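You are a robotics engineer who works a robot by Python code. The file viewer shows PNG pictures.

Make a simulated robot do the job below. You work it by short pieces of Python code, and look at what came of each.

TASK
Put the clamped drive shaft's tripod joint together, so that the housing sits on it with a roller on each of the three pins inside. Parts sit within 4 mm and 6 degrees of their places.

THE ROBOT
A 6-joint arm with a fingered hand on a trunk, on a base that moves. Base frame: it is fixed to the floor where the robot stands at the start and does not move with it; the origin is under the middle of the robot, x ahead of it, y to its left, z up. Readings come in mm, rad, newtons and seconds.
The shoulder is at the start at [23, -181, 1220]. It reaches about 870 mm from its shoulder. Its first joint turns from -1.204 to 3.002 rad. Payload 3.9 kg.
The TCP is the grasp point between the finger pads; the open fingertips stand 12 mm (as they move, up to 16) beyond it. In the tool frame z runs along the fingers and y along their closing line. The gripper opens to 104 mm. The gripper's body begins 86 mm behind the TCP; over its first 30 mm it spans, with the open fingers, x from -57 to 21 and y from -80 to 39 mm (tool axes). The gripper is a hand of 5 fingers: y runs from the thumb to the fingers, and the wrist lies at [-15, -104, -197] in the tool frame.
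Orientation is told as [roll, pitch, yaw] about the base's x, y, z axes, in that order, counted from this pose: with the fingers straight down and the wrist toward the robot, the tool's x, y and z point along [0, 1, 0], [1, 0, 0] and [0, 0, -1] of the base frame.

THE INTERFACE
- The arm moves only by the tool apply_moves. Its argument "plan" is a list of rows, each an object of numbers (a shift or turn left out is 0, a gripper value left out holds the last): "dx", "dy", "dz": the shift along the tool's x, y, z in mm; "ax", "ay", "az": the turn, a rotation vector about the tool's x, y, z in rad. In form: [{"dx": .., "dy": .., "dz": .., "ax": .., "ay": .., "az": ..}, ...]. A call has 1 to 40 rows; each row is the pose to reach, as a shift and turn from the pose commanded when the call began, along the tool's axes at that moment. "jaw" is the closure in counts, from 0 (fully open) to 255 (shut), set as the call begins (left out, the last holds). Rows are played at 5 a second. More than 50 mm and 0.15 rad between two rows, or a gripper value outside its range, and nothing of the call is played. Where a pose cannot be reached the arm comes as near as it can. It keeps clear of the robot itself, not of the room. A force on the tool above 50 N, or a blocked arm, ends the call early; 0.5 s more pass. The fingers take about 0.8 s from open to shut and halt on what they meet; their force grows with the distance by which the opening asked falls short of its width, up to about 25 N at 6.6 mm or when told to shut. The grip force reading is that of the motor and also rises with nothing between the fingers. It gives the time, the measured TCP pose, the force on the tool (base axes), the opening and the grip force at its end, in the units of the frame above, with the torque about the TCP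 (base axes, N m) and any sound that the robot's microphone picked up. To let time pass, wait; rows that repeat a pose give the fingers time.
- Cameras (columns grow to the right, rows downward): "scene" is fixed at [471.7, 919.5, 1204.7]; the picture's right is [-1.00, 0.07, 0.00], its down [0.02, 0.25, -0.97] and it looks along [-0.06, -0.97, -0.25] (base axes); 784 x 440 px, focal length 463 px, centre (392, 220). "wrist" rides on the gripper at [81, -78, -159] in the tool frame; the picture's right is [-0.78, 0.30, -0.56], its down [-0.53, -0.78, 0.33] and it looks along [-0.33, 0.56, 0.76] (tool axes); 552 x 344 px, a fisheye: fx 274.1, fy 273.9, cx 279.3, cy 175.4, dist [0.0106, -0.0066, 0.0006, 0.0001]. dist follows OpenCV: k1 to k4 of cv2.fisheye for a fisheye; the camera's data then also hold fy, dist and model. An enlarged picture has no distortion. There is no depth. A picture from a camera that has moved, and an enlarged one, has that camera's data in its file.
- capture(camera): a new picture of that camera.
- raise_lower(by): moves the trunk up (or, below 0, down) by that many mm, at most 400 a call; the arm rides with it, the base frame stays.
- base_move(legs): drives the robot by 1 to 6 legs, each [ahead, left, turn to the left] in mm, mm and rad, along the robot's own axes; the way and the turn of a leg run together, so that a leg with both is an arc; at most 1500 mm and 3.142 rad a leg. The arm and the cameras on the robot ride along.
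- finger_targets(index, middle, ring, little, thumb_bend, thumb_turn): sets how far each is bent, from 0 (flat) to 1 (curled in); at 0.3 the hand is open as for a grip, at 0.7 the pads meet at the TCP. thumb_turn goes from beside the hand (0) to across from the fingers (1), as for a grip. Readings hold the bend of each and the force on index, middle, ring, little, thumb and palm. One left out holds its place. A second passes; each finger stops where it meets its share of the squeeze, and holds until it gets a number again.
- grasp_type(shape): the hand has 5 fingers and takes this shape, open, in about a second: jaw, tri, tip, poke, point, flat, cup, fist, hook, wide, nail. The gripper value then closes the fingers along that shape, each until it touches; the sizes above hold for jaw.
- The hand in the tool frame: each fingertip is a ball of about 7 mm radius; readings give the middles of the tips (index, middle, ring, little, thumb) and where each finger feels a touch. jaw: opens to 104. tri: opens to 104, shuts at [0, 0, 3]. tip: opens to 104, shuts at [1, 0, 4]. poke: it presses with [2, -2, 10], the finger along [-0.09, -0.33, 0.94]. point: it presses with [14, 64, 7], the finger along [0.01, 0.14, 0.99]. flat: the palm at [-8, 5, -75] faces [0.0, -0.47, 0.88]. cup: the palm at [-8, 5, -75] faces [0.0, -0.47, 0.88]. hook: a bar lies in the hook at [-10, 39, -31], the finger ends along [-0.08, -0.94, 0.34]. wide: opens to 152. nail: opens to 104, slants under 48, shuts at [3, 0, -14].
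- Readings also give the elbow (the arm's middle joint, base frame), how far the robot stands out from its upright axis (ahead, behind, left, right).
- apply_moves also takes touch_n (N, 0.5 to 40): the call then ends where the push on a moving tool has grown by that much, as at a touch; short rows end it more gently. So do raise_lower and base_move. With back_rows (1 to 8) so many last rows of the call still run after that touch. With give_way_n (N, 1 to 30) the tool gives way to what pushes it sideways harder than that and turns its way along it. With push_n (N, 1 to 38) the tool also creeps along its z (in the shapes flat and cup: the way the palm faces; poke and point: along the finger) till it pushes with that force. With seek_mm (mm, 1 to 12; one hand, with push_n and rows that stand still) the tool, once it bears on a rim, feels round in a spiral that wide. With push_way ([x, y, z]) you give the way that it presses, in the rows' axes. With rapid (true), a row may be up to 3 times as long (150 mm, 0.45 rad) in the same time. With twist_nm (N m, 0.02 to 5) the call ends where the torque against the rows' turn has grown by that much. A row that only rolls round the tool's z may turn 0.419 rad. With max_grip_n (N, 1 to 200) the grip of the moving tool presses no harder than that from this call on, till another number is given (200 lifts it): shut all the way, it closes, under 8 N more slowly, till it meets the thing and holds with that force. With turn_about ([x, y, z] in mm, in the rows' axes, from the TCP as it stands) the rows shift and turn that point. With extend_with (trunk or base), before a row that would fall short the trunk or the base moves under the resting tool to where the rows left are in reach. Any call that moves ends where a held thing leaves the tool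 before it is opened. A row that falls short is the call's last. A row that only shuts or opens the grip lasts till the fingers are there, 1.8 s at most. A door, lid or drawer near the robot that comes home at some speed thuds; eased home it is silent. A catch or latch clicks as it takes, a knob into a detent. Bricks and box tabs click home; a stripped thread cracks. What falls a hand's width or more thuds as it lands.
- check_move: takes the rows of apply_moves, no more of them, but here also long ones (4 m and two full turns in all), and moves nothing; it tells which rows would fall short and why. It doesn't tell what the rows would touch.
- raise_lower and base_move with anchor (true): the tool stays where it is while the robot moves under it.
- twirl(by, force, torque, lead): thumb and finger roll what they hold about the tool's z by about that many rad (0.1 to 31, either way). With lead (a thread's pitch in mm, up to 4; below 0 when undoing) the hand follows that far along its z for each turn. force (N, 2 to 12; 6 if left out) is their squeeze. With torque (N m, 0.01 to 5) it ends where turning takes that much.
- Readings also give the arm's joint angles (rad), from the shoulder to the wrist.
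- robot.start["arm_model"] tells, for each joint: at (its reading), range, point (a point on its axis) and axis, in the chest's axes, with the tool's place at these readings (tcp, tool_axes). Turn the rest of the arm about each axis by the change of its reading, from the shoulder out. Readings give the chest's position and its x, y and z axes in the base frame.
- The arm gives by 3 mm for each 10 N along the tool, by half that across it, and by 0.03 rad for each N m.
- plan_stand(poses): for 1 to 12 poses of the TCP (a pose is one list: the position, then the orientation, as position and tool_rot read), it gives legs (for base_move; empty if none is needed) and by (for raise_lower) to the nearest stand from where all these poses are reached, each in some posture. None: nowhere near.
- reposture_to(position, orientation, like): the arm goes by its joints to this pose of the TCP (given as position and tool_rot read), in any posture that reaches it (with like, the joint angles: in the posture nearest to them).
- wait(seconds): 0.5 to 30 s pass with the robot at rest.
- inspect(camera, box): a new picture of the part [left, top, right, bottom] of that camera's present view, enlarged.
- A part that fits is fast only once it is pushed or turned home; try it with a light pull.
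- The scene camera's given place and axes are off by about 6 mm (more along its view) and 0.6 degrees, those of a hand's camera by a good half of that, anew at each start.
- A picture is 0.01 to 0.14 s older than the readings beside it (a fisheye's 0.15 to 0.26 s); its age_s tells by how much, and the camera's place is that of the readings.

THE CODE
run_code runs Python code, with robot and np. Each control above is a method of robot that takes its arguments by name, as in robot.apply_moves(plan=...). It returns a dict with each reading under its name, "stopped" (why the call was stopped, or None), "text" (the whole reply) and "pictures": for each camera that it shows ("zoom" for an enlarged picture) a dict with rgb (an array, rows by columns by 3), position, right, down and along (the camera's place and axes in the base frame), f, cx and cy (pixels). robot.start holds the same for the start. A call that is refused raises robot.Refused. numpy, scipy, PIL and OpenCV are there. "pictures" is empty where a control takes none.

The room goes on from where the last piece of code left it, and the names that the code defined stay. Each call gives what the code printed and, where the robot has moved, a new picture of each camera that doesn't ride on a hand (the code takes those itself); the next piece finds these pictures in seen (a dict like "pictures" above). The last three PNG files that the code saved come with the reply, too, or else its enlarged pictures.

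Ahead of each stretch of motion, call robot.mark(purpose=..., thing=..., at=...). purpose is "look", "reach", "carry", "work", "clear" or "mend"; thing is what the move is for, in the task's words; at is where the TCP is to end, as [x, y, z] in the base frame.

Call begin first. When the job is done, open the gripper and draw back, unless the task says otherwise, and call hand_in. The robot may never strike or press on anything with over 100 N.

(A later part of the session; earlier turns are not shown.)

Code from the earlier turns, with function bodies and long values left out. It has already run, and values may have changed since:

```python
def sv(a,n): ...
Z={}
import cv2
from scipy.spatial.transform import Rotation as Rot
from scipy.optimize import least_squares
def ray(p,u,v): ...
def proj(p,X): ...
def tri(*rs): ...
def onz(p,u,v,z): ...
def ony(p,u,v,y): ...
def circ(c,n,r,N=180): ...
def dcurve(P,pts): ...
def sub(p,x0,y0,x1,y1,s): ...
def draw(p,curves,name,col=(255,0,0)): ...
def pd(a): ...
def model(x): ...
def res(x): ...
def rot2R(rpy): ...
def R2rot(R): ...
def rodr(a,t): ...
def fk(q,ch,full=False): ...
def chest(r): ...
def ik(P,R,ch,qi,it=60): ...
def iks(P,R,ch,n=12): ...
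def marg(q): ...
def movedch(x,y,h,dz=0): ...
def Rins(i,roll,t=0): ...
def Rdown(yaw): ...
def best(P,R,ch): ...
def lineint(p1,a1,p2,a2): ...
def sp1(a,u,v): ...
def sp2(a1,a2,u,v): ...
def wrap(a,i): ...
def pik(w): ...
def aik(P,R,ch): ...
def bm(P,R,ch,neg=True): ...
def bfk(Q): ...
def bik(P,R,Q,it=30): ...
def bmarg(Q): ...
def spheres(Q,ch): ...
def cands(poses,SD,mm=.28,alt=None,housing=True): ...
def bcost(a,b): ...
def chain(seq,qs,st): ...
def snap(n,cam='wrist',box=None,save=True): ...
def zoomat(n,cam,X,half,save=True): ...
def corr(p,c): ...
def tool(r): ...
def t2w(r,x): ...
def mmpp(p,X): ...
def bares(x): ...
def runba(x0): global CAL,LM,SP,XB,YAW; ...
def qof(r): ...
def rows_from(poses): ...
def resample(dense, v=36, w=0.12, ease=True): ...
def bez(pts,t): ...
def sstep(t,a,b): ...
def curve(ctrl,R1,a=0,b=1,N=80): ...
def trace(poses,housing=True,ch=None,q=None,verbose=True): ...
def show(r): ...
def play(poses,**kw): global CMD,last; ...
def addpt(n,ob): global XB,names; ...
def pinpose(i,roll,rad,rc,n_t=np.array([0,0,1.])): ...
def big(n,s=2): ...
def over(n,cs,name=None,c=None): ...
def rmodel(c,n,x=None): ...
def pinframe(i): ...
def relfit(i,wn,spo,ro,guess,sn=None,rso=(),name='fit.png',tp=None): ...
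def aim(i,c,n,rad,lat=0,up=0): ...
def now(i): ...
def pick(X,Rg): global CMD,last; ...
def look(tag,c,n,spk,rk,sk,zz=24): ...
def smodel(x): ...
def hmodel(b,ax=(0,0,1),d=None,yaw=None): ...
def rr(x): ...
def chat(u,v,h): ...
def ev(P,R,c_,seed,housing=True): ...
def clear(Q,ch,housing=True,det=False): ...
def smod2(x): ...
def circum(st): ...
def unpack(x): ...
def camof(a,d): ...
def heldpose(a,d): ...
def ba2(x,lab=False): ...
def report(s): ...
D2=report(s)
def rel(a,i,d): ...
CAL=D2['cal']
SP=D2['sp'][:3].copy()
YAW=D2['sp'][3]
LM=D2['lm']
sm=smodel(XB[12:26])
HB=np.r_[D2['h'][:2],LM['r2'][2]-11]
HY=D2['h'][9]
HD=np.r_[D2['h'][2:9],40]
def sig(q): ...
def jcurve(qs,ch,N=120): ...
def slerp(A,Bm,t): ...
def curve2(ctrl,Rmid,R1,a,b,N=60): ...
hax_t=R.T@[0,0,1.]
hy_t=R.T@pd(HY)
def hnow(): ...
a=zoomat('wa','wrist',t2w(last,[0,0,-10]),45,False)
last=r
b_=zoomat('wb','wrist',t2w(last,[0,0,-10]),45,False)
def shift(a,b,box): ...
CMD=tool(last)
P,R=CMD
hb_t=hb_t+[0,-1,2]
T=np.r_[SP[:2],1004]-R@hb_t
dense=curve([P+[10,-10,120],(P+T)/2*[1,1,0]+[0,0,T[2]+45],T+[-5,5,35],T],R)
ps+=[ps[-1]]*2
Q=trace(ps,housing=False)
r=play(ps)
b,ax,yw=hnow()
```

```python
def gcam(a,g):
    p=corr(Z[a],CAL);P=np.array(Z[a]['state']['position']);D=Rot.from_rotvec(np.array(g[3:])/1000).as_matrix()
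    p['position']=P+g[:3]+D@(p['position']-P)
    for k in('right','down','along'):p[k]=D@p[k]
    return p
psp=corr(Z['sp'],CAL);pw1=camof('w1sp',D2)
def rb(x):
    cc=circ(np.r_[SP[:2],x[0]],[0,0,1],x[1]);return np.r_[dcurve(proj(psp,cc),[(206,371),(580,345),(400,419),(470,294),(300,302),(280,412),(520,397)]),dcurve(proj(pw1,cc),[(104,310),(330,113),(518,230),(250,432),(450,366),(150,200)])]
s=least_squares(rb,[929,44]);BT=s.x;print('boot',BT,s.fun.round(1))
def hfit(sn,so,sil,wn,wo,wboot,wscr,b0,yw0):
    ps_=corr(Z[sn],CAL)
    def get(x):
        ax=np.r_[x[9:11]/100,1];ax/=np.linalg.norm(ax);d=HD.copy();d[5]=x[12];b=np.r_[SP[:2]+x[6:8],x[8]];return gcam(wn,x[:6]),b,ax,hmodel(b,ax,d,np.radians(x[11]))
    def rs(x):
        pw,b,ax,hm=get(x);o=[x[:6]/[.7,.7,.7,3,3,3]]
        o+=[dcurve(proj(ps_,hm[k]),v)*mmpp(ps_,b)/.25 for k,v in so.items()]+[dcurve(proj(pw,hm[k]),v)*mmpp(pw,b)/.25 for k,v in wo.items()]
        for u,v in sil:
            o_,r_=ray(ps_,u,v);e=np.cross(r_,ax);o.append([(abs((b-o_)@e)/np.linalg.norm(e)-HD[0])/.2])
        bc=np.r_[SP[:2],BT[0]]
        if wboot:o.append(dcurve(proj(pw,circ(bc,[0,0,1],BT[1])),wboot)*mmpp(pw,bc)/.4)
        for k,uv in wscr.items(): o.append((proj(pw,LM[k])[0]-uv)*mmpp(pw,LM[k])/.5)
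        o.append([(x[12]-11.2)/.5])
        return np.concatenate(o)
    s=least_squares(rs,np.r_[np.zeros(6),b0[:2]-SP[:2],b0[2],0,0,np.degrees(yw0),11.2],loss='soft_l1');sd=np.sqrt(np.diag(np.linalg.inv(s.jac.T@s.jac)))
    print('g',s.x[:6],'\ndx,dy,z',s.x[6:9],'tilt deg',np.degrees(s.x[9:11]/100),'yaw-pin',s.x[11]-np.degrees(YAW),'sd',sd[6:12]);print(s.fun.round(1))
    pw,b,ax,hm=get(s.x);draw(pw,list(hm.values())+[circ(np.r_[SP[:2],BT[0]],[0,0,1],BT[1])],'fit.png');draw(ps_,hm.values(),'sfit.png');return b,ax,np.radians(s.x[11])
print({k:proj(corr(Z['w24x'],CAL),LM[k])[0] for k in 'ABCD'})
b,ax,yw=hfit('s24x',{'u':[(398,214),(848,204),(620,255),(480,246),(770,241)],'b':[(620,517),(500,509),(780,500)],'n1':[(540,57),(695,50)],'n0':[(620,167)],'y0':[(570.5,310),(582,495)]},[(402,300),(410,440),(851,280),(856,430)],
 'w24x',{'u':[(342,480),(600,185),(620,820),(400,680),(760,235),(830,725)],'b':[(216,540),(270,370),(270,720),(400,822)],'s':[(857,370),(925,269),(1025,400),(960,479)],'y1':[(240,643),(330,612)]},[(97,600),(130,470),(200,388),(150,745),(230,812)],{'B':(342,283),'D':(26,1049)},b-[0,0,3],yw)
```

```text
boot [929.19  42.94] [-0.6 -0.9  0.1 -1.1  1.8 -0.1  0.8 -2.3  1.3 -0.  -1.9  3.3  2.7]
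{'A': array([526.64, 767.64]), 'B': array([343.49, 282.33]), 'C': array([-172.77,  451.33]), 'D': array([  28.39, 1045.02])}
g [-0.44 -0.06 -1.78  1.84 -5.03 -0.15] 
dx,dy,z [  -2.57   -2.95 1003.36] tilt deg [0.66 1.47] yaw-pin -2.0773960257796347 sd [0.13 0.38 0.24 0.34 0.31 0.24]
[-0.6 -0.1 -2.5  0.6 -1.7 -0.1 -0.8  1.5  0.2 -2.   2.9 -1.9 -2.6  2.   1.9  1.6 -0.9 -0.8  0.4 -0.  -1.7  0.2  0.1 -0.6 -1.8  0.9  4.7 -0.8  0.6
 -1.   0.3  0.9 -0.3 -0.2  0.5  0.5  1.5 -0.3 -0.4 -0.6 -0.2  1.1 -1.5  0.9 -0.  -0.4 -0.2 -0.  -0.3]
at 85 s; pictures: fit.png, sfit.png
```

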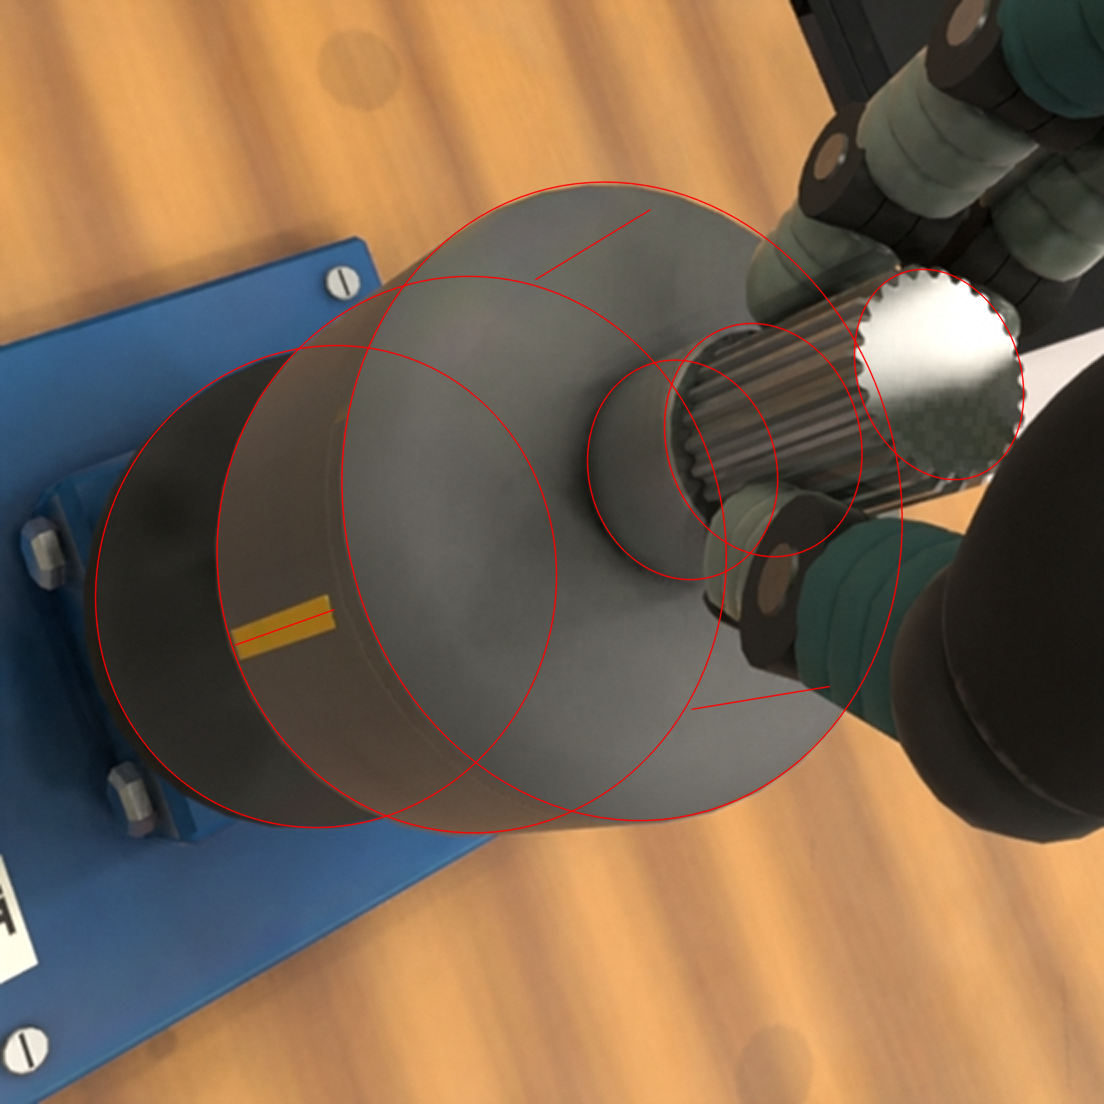

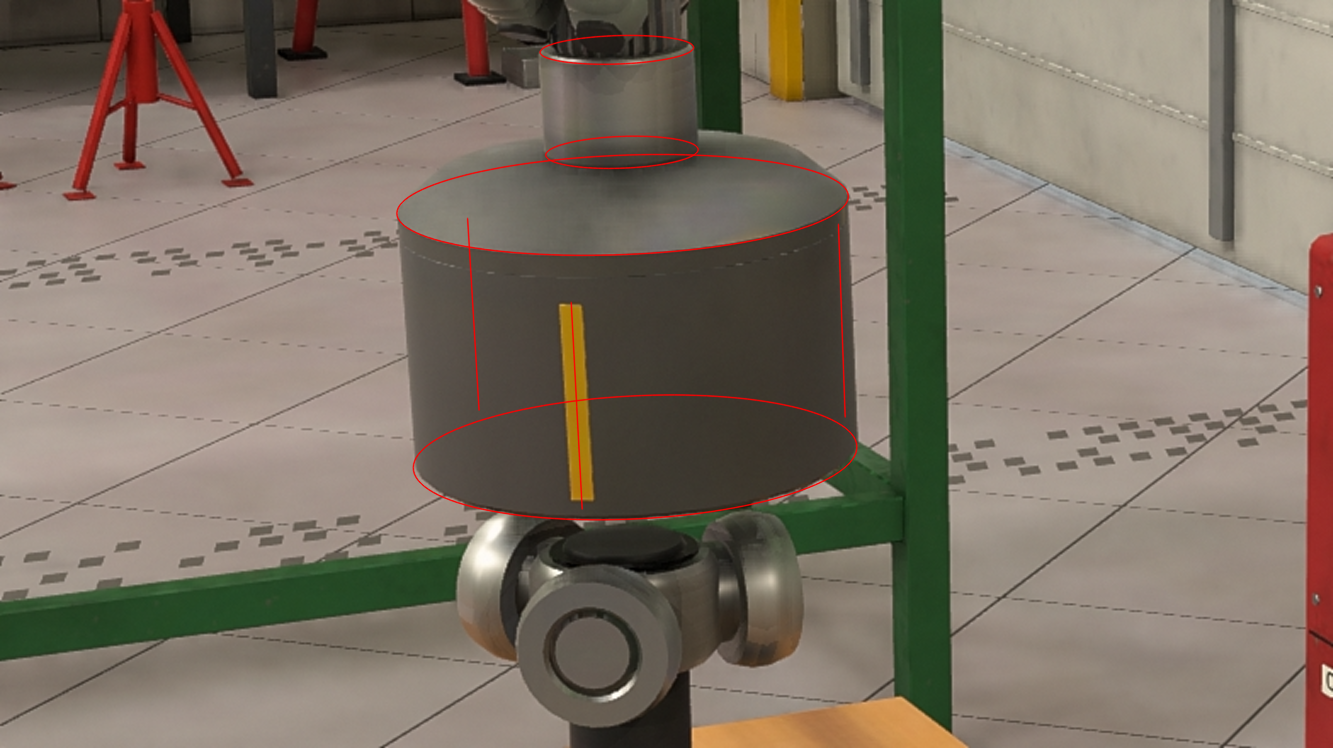

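```python
def hset(b,ax,yw):
    global hb_t,hax_t,hy_t
    P,R=tool(last);hb_t=R.T@(b-P);hax_t=R.T@ax;hy_t=R.T@pd(yw)
def haim(z,k=1.):
    b,ax,yw=hnow();P,R=tool(last);a=np.cross(ax,[0,0,1.]);D=rodr([0,0,1],YAW-yw)@Rot.from_rotvec(a*k).as_matrix()
    return np.r_[SP[:2],z]+D@(P-b),D@R
hset(b,ax,yw);CMD=tool(last);P1,R1=haim(993.5);Pm,_=haim(999)
r=play([(Pm,R1),(P1,R1),(P1,R1),(P1,R1)])
b,ax,yw=hnow();print(b-SP*[1,1,0],np.degrees(ax[:2]),np.degrees(yw-YAW))
def hlook(t):
    zoomat('s'+t,'scene',b+[0,0,15],42,False);big('s'+t,1.7);over('s'+t+'x',list(hmodel(b,ax,yaw=yw).values()))
    zoomat('w'+t,'wrist',b+[0,0,10],80,False);big('w'+t);draw(gcam('w'+t+'x',np.array([-.44,-.06,-1.78,1.84,-5.03,-.15])),list(hmodel(b,ax,yaw=yw).values())+[circ(np.r_[SP[:2],BT[0]],[0,0,1],BT[1])]+[circ(LM[k],[0,0,1],3) for k in 'BD'],'w'+t+'x.png')
hlook('25')
```

```text
{'clock': 85.6, 'position': [557.5, 171.7, 1085.5], 'tool_rot': [0.0, -0.022, 1.173], 'contact_force': [-0.2, 0.2, -15.3], 'wrist_torque': [-0.04, 0.0, 0.0], 'gripper_width': 12.5, 'finger_force': 25.3, 'finger forces': [14.5, 13.9, 0.1, 0.1, 21.0, 0.0], 'stopped': None}
[[8.3, 15.5, 4.1], [-9.1, 14.3, 4.3]] [-0.1, -14.9, 2.7] [0.707, 1.143, 0.0, 1.539, 1.461, -1.628, -0.454]
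[]
[  0.15   1.21 992.68] [0.29 0.  ] 0.047333222005157716
at 86 s; pictures: scene, s25x.png, w25x.png
```

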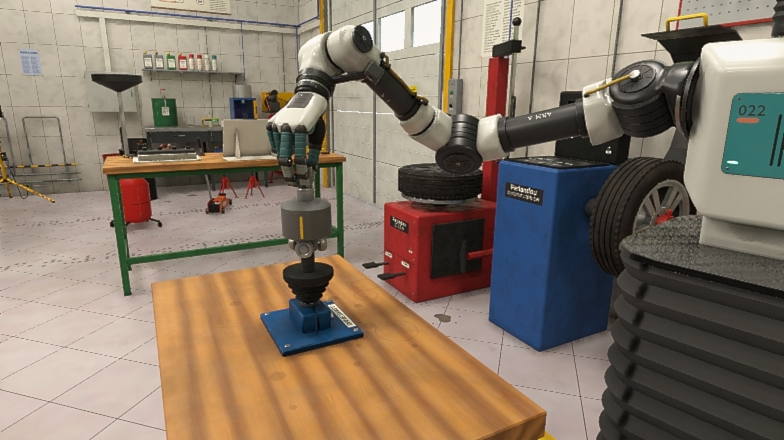

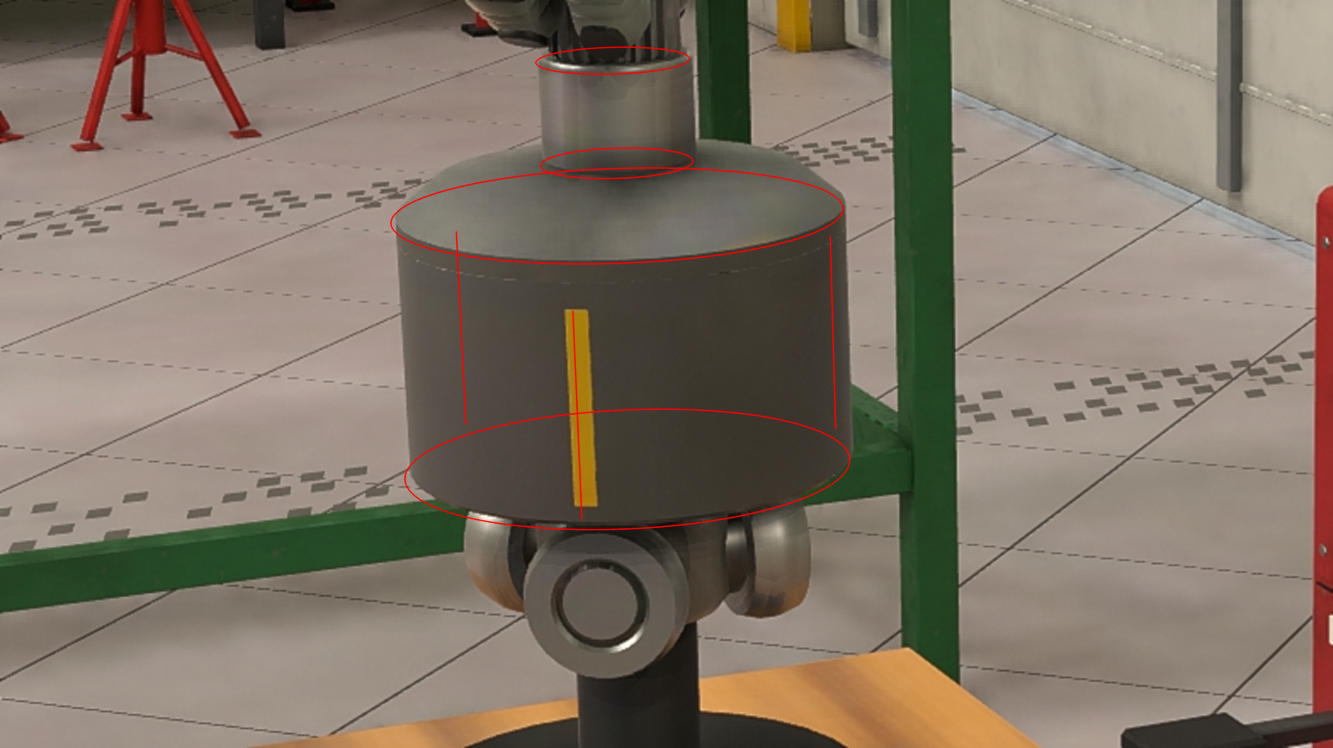

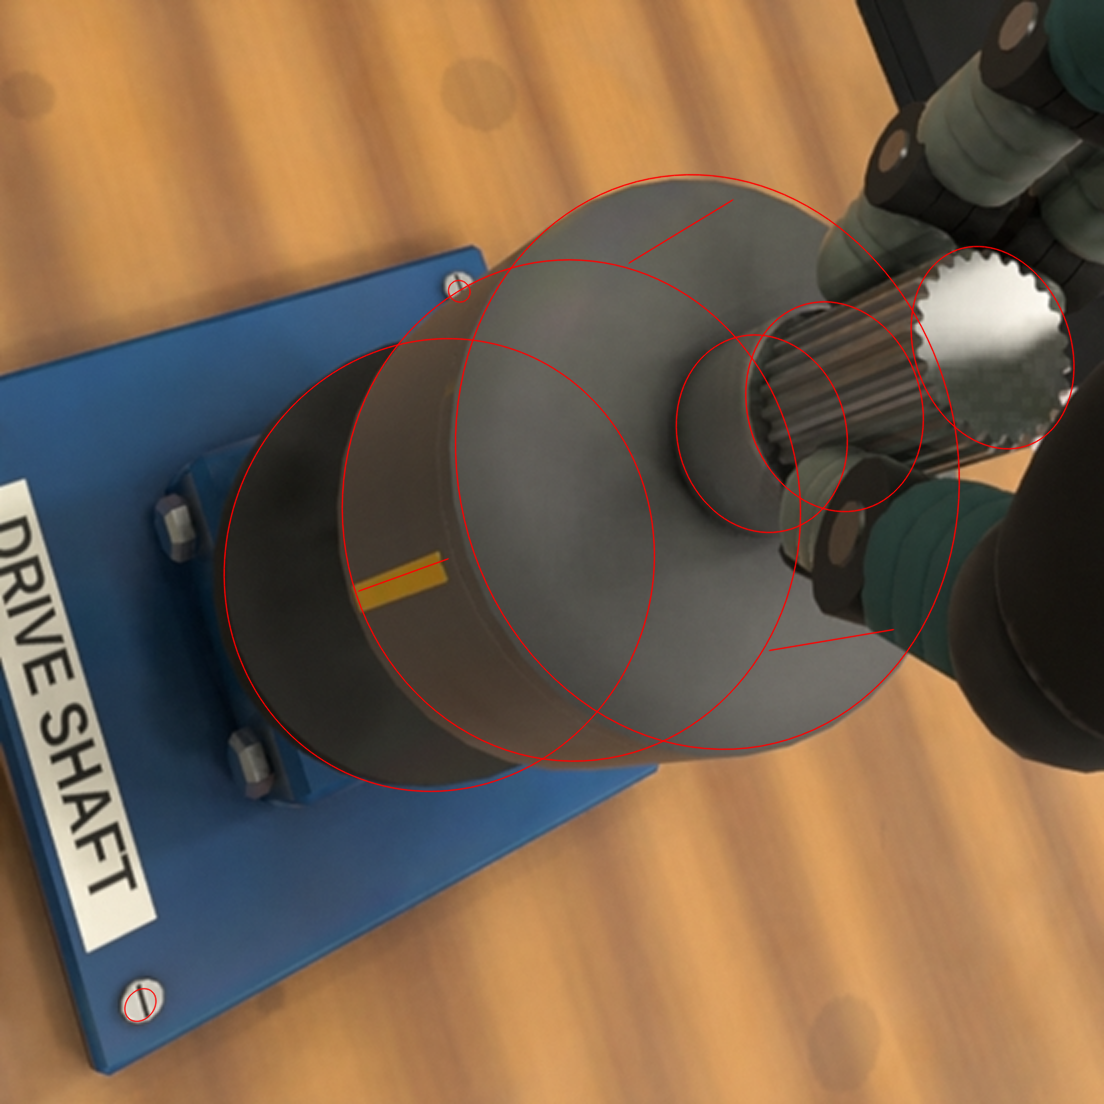

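```python
b,ax,yw=hfit('s25x',{'u':[(396,223),(846,210),(620,262),(480,253),(770,246)],'b':[(620,523),(500,514),(780,504)],'n1':[(540,66),(693,59)],'n0':[(620,176)],'y0':[(576.5,314),(586,503)]},[(400,300),(408,440),(848,280),(853,430)],
 'w25x',{'u':[(451,440),(690,179),(720,750),(510,630),(830,223),(895,667)],'b':[(339,510),(390,355),(400,675),(520,760)],'s':[(914,340),(980,250),(1072,365),(1008,446)],'y1':[(361,597),(441,568)]},[(224,570),(255,450),(320,378),(275,720),(400,785)],{'B':(459,287),'D':(142,1001)},b,yw)
```

```text
g [-0.7  -0.39 -1.63 -0.38 -6.77 -3.06] 
dx,dy,z [ -0.4    0.   993.16] tilt deg [0.24 0.4 ] yaw-pin 0.3831680143908045 sd [0.13 0.33 0.2  0.27 0.3  0.27]
[-1.  -0.6 -2.3 -0.1 -2.3 -1.  -0.3  0.4  0.7 -1.4  1.3 -2.4 -4.1 -0.   2.9  1.1  0.4 -1.5 -0.5  1.4 -1.5 -1.8 -0.6  0.5 -1.   0.4  0.  -3.1  0.5
 -0.3 -0.1  0.7  0.1  0.6  0.8 -0.5 -0.8 -0.5  0.5  0.3  0.9  0.4  1.9 -0.1 -0.5  0.3 -0.3 -0.2  0.5]
at 86 s; pictures: fit.png, sfit.png
```

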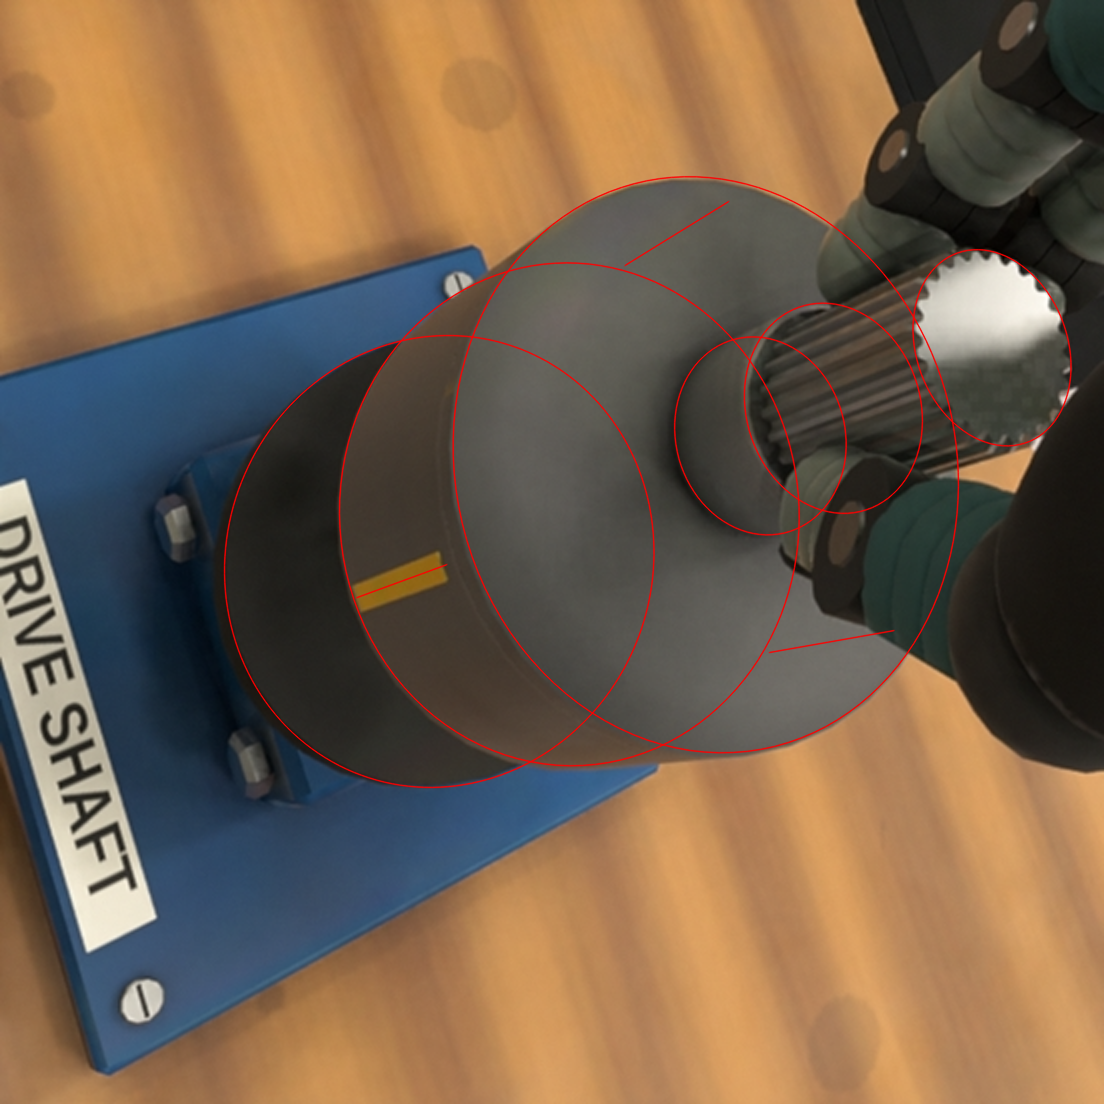

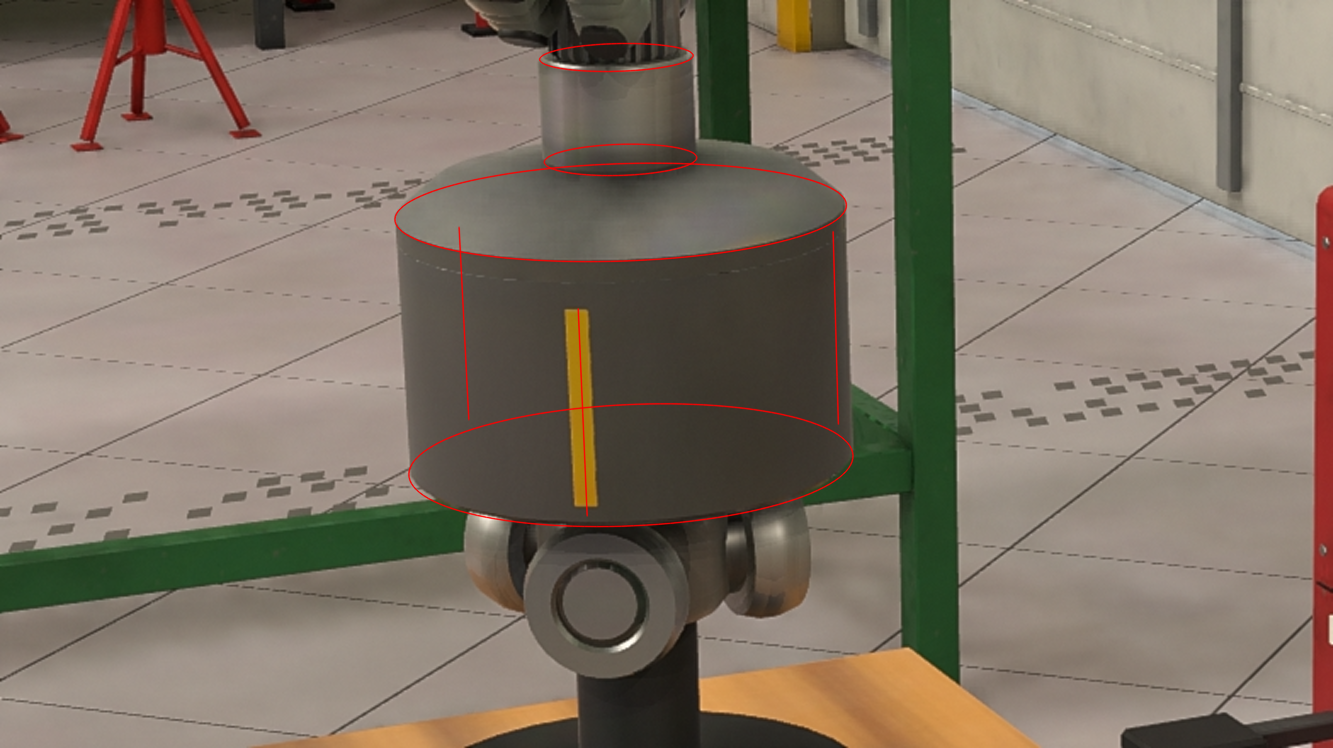

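```python
hset(b,ax,yw);CMD=tool(last)
ps=[haim(z) for z in [991,988,985,982,979,976,973,969,965,961,957,953,950,947,944,941,938]]
robot.mark(purpose='work',thing='housing',at=list(haim(945)[0]))
r=play(ps,touch_n=8)
b,ax,yw=hnow();print(b-SP*[1,1,0],np.degrees(ax[:2]),np.degrees(yw-YAW))
hlook('26')
```

```text
{'clock': 89.7, 'position': [556.7, 172.0, 1036.2], 'tool_rot': [-0.004, -0.031, 1.171], 'contact_force': [-2.0, -0.2, -11.5], 'wrist_torque': [-0.03, 0.03, -0.03], 'gripper_width': 12.6, 'finger_force': 25.2, 'finger forces': [14.2, 14.1, 0.0, 0.0, 21.9, 0.1], 'stopped': "stopped in row 17: the force on the tool changed by as much as was asked; the commanded pose now lies on the row's line, as far along as the tool got"}
[[8.3, 15.6, 4.4], [-9.1, 14.3, 4.3]] [-0.6, -15.2, 2.8] [0.522, 1.196, 0.0, 1.56, 1.522, -1.442, -0.492]
[]
[ -0.54   0.93 943.86] [-0.17  0.01] 0.26388281237182193
at 90 s; pictures: scene, s26x.png, w26x.png
```

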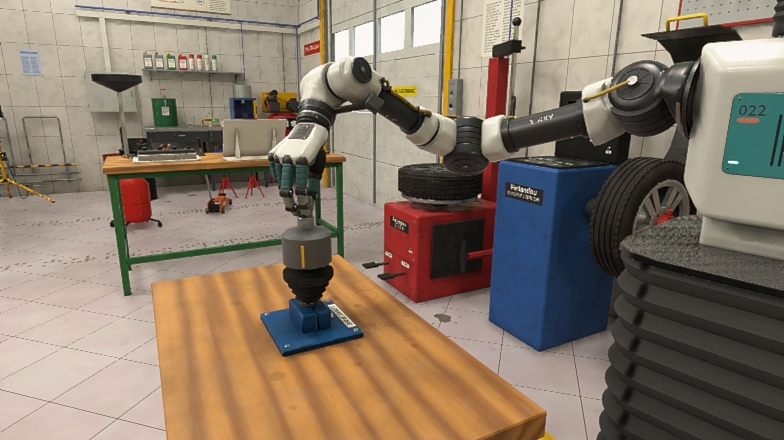

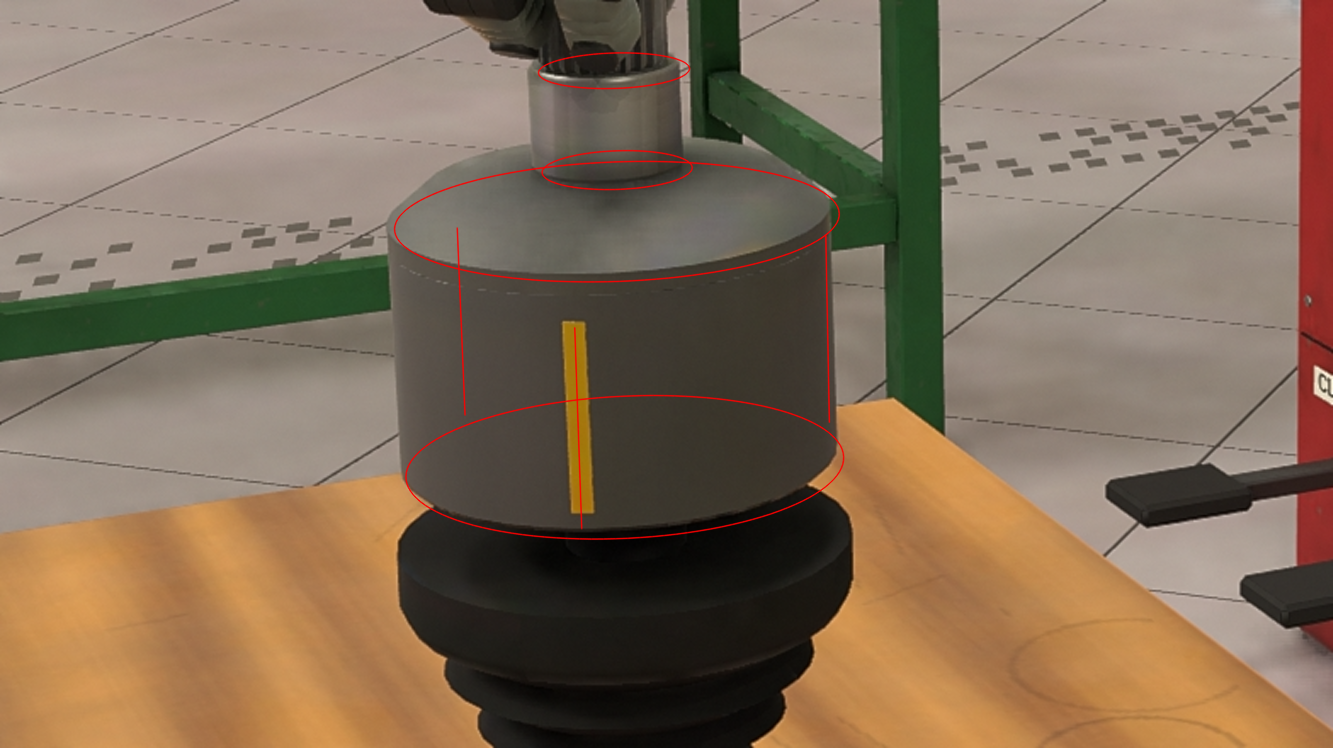

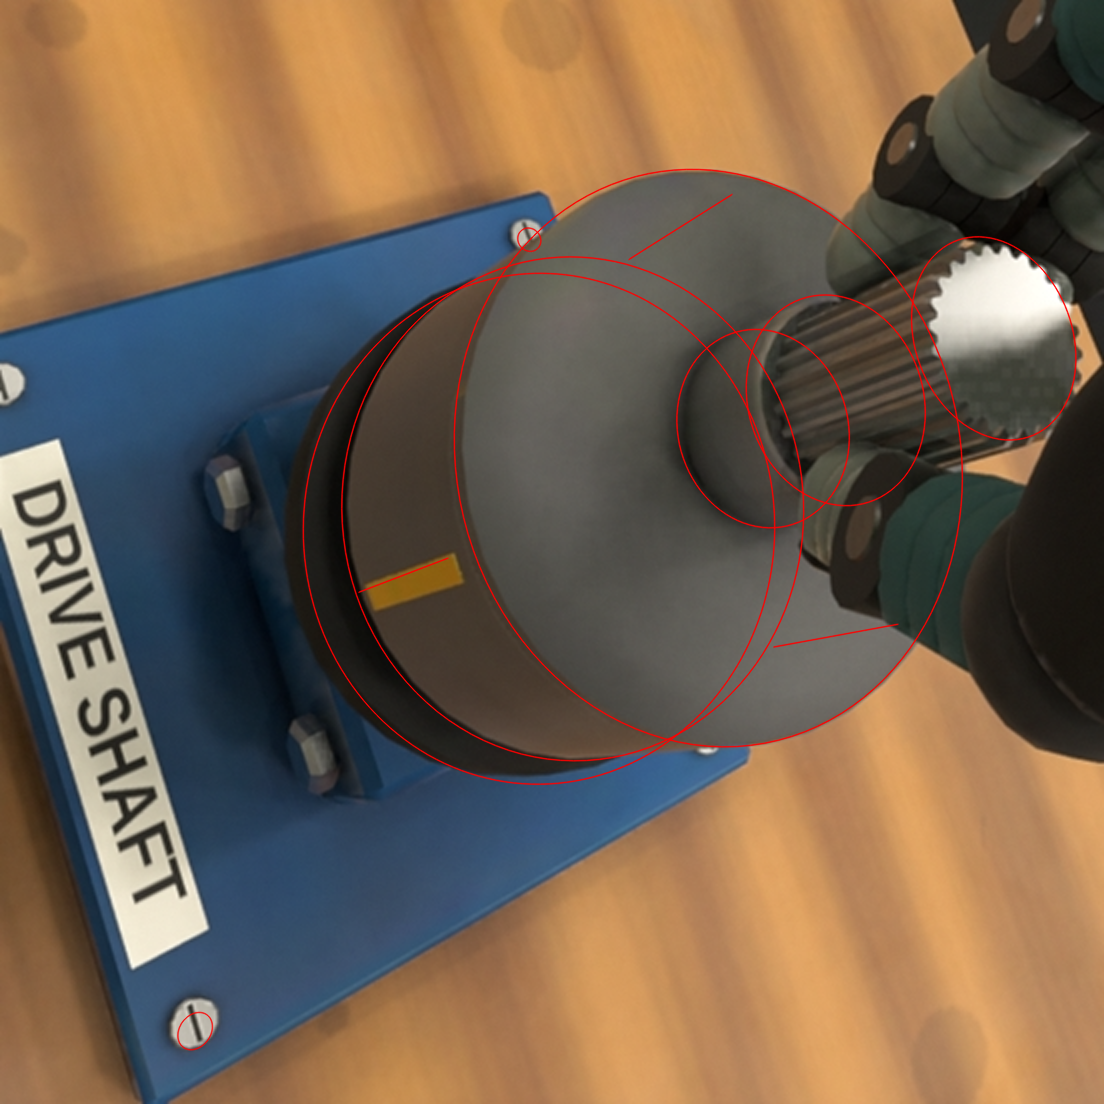

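```python
P,R=tool(last);CMD=(P,R)
r=play([(P-[0,0,d],R) for d in [1.5,3,4.5,6,6,6]],touch_n=16)
b,ax,yw=hnow();print(b-SP*[1,1,0])
zoomat('s27','scene',np.r_[SP[:2],959],42,False);big('s27',1.7);over('s27x',hmodel(np.r_[SP[:2],945.4],yaw=YAW).values())
```

```text
{'clock': 91.1, 'position': [557.7, 171.4, 1036.1], 'tool_rot': [-0.009, -0.039, 1.165], 'contact_force': [4.0, -1.8, 0.0], 'wrist_torque': [-0.02, -0.09, -0.13], 'gripper_width': 12.4, 'finger_force': 25.1, 'finger forces': [16.0, 20.8, 0.0, 0.1, 23.2, 0.1], 'stopped': None}
[[9.4, 14.8, 4.6], [-7.7, 13.4, 4.1]] [-0.5, -15.1, 2.8] [0.511, 1.201, 0.0, 1.566, 1.52, -1.426, -0.49]
[]
[  1.19   0.83 943.77]
at 91 s; pictures: scene, s27x.png
```

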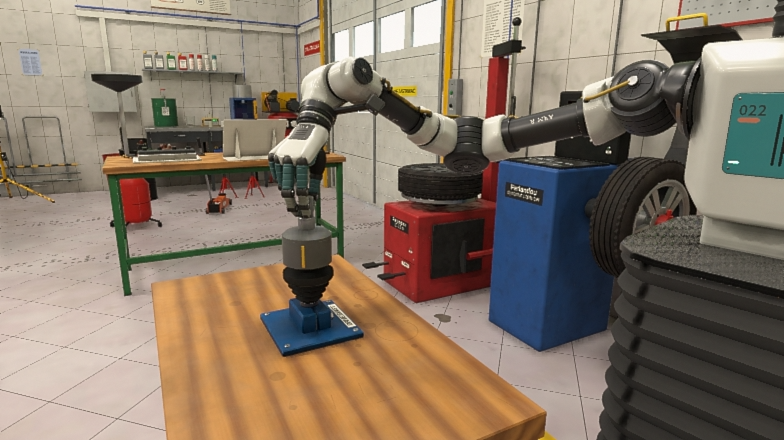

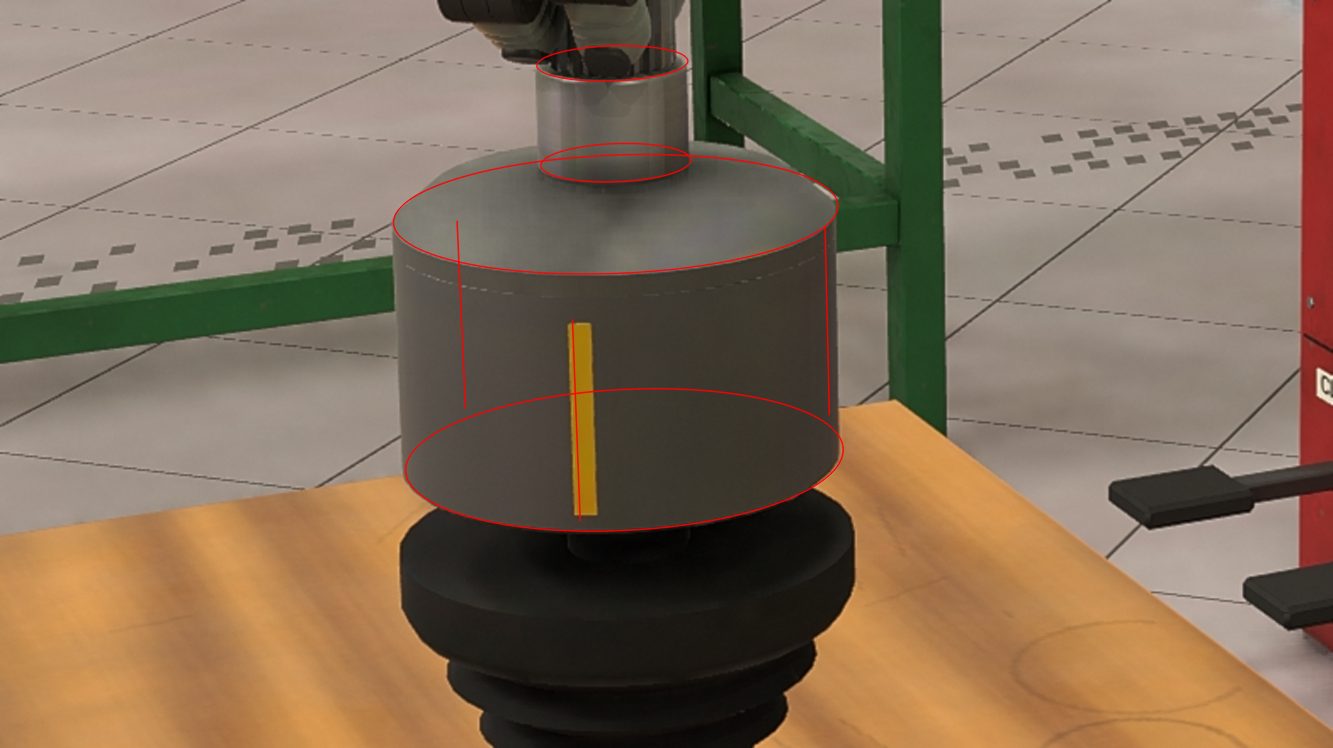

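```python
P,R=CMD
E=np.array([520,120,1150.])
robot.mark(purpose='clear',thing='housing',at=list(E))
r=play([(P+[0,0,.5],R)],jaw=105);assert r['gripper_width']>45
Re=Rdown(np.radians(52))
ps=resample(curve([P+[0,0,75],P+[0,0,105],E],Re,.35,1),v=22);Q=trace(ps,housing=False)
for a_,A in ps:print(a_)
print(robot.check_move(plan=rows_from(ps))['text'][:30]);assert bmarg(Q).min()>.08
r=play(ps+[ps[-1]])
zoomat('s28','scene',np.r_[SP[:2],985],55,False);big('s28',1.7);over('s28x',hmodel(np.r_[SP[:2],945.4],yaw=YAW).values())
snap('w28');snap('s28t','scene',[140,200,560,440]);None
```

```text
{'clock': 94.3, 'position': [558.2, 173.1, 1031.1], 'tool_rot': [-0.004, -0.034, 1.168], 'contact_force': [-0.7, -0.4, -0.4], 'wrist_torque': [-0.04, -0.02, 0.0], 'gripper_width': 60.6, 'finger_force': 0.0, 'finger forces': [0.0, 0.1, 0.0, 0.0, 0.1, 0.0], 'stopped': None}
[[9.7, 38.2, 3.7], [-8.8, 37.7, 3.7]] [0.5, -39.5, 2.6] [0.515, 1.187, 0.0, 1.55, 1.511, -1.433, -0.503]
[]
n 9 err 0.0865 margin 0.35 clear 71.0 at 0 maxstep 0.32 qend [ 0.5   1.53  1.71  1.65 -1.38 -0.11]
[ 556.7   172.   1040.12]
[ 556.58  171.83 1061.04]
[ 555.97  170.97 1081.93]
[ 554.07  168.28 1102.57]
[ 549.33  161.55 1121.69]
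[ 540.72  149.36 1136.16]
[ 529.86  133.97 1145.13]
[ 522.93  124.15 1148.75]
[ 520.  120. 1150.]
would fall short: row 7, 8, 9 
{'clock': 96.4, 'position': [532.0, 137.5, 1144.1], 'tool_rot': [-0.001, -0.003, 0.934], 'contact_force': [0.8, 0.2, -0.4], 'wrist_torque': [0.01, 0.01, 0.01], 'gripper_width': 60.6, 'finger_force': 0.0, 'finger forces': [0.1, 0.1, 0.0, 0.0, 0.0, 0.0], 'stopped': None}
[[9.7, 38.2, 3.7], [-8.8, 37.7, 3.7]] [0.5, -39.5, 2.6] [0.44, 1.578, 0.0, 1.682, 1.73, -1.318, -0.175]
[]
at 96 s; pictures: scene, s28x.png, w28.png, s28t.png
```

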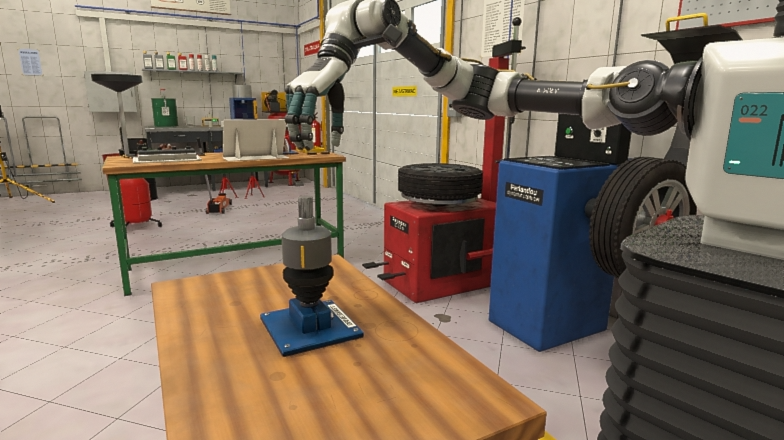

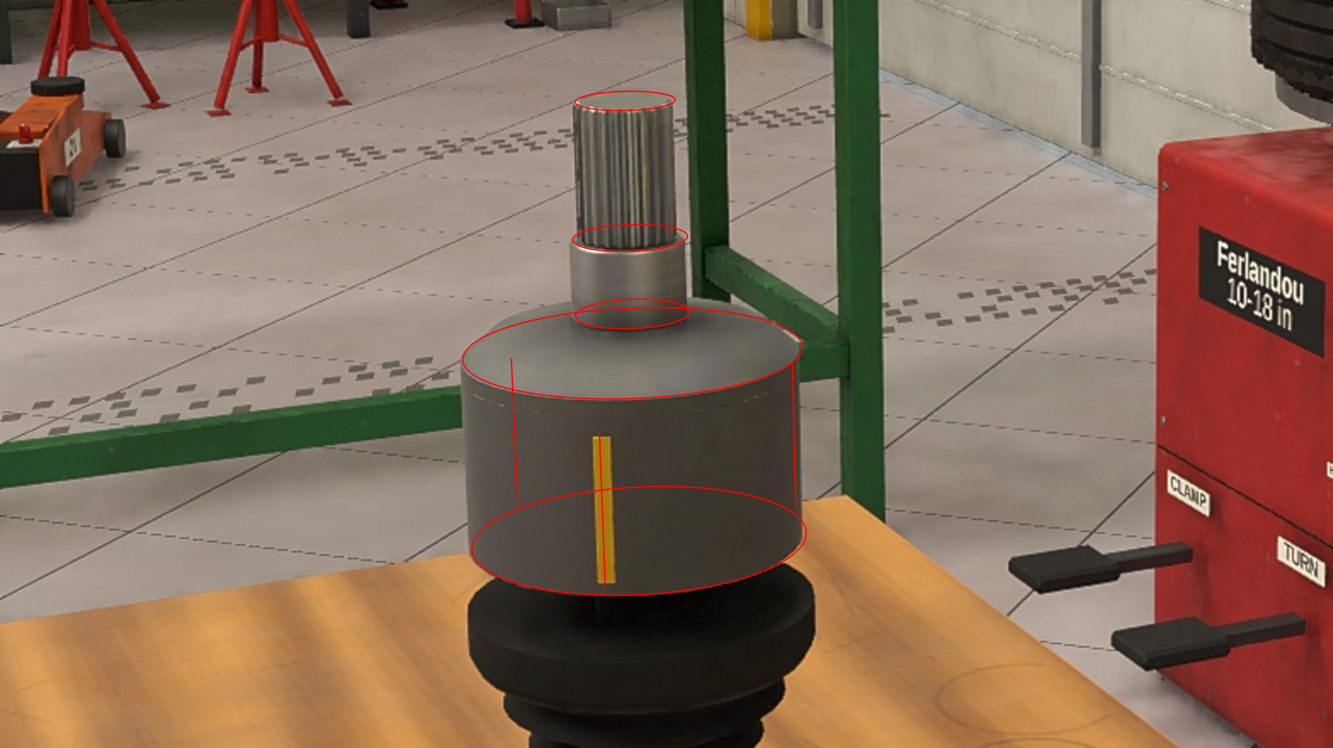

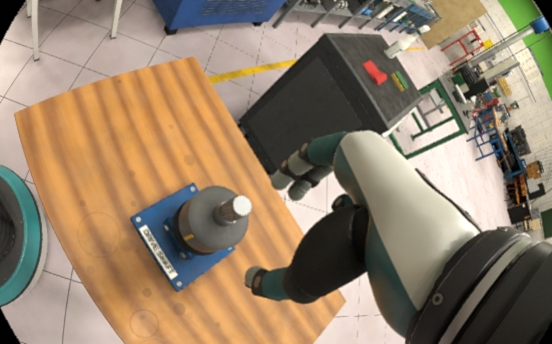

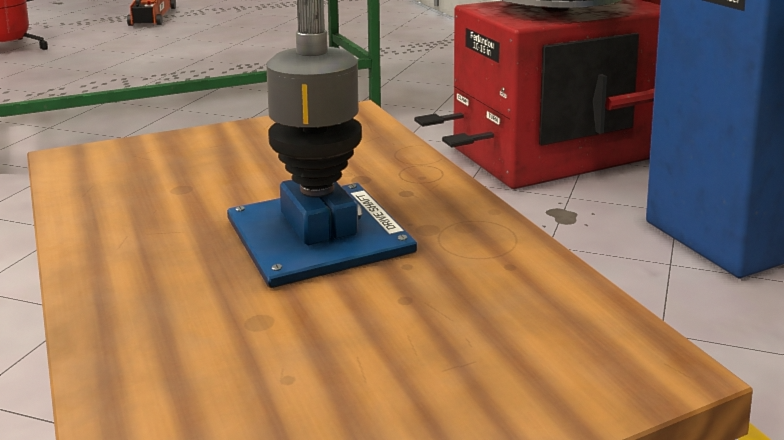

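Request:
hand_in()

```text
Handed in.
```

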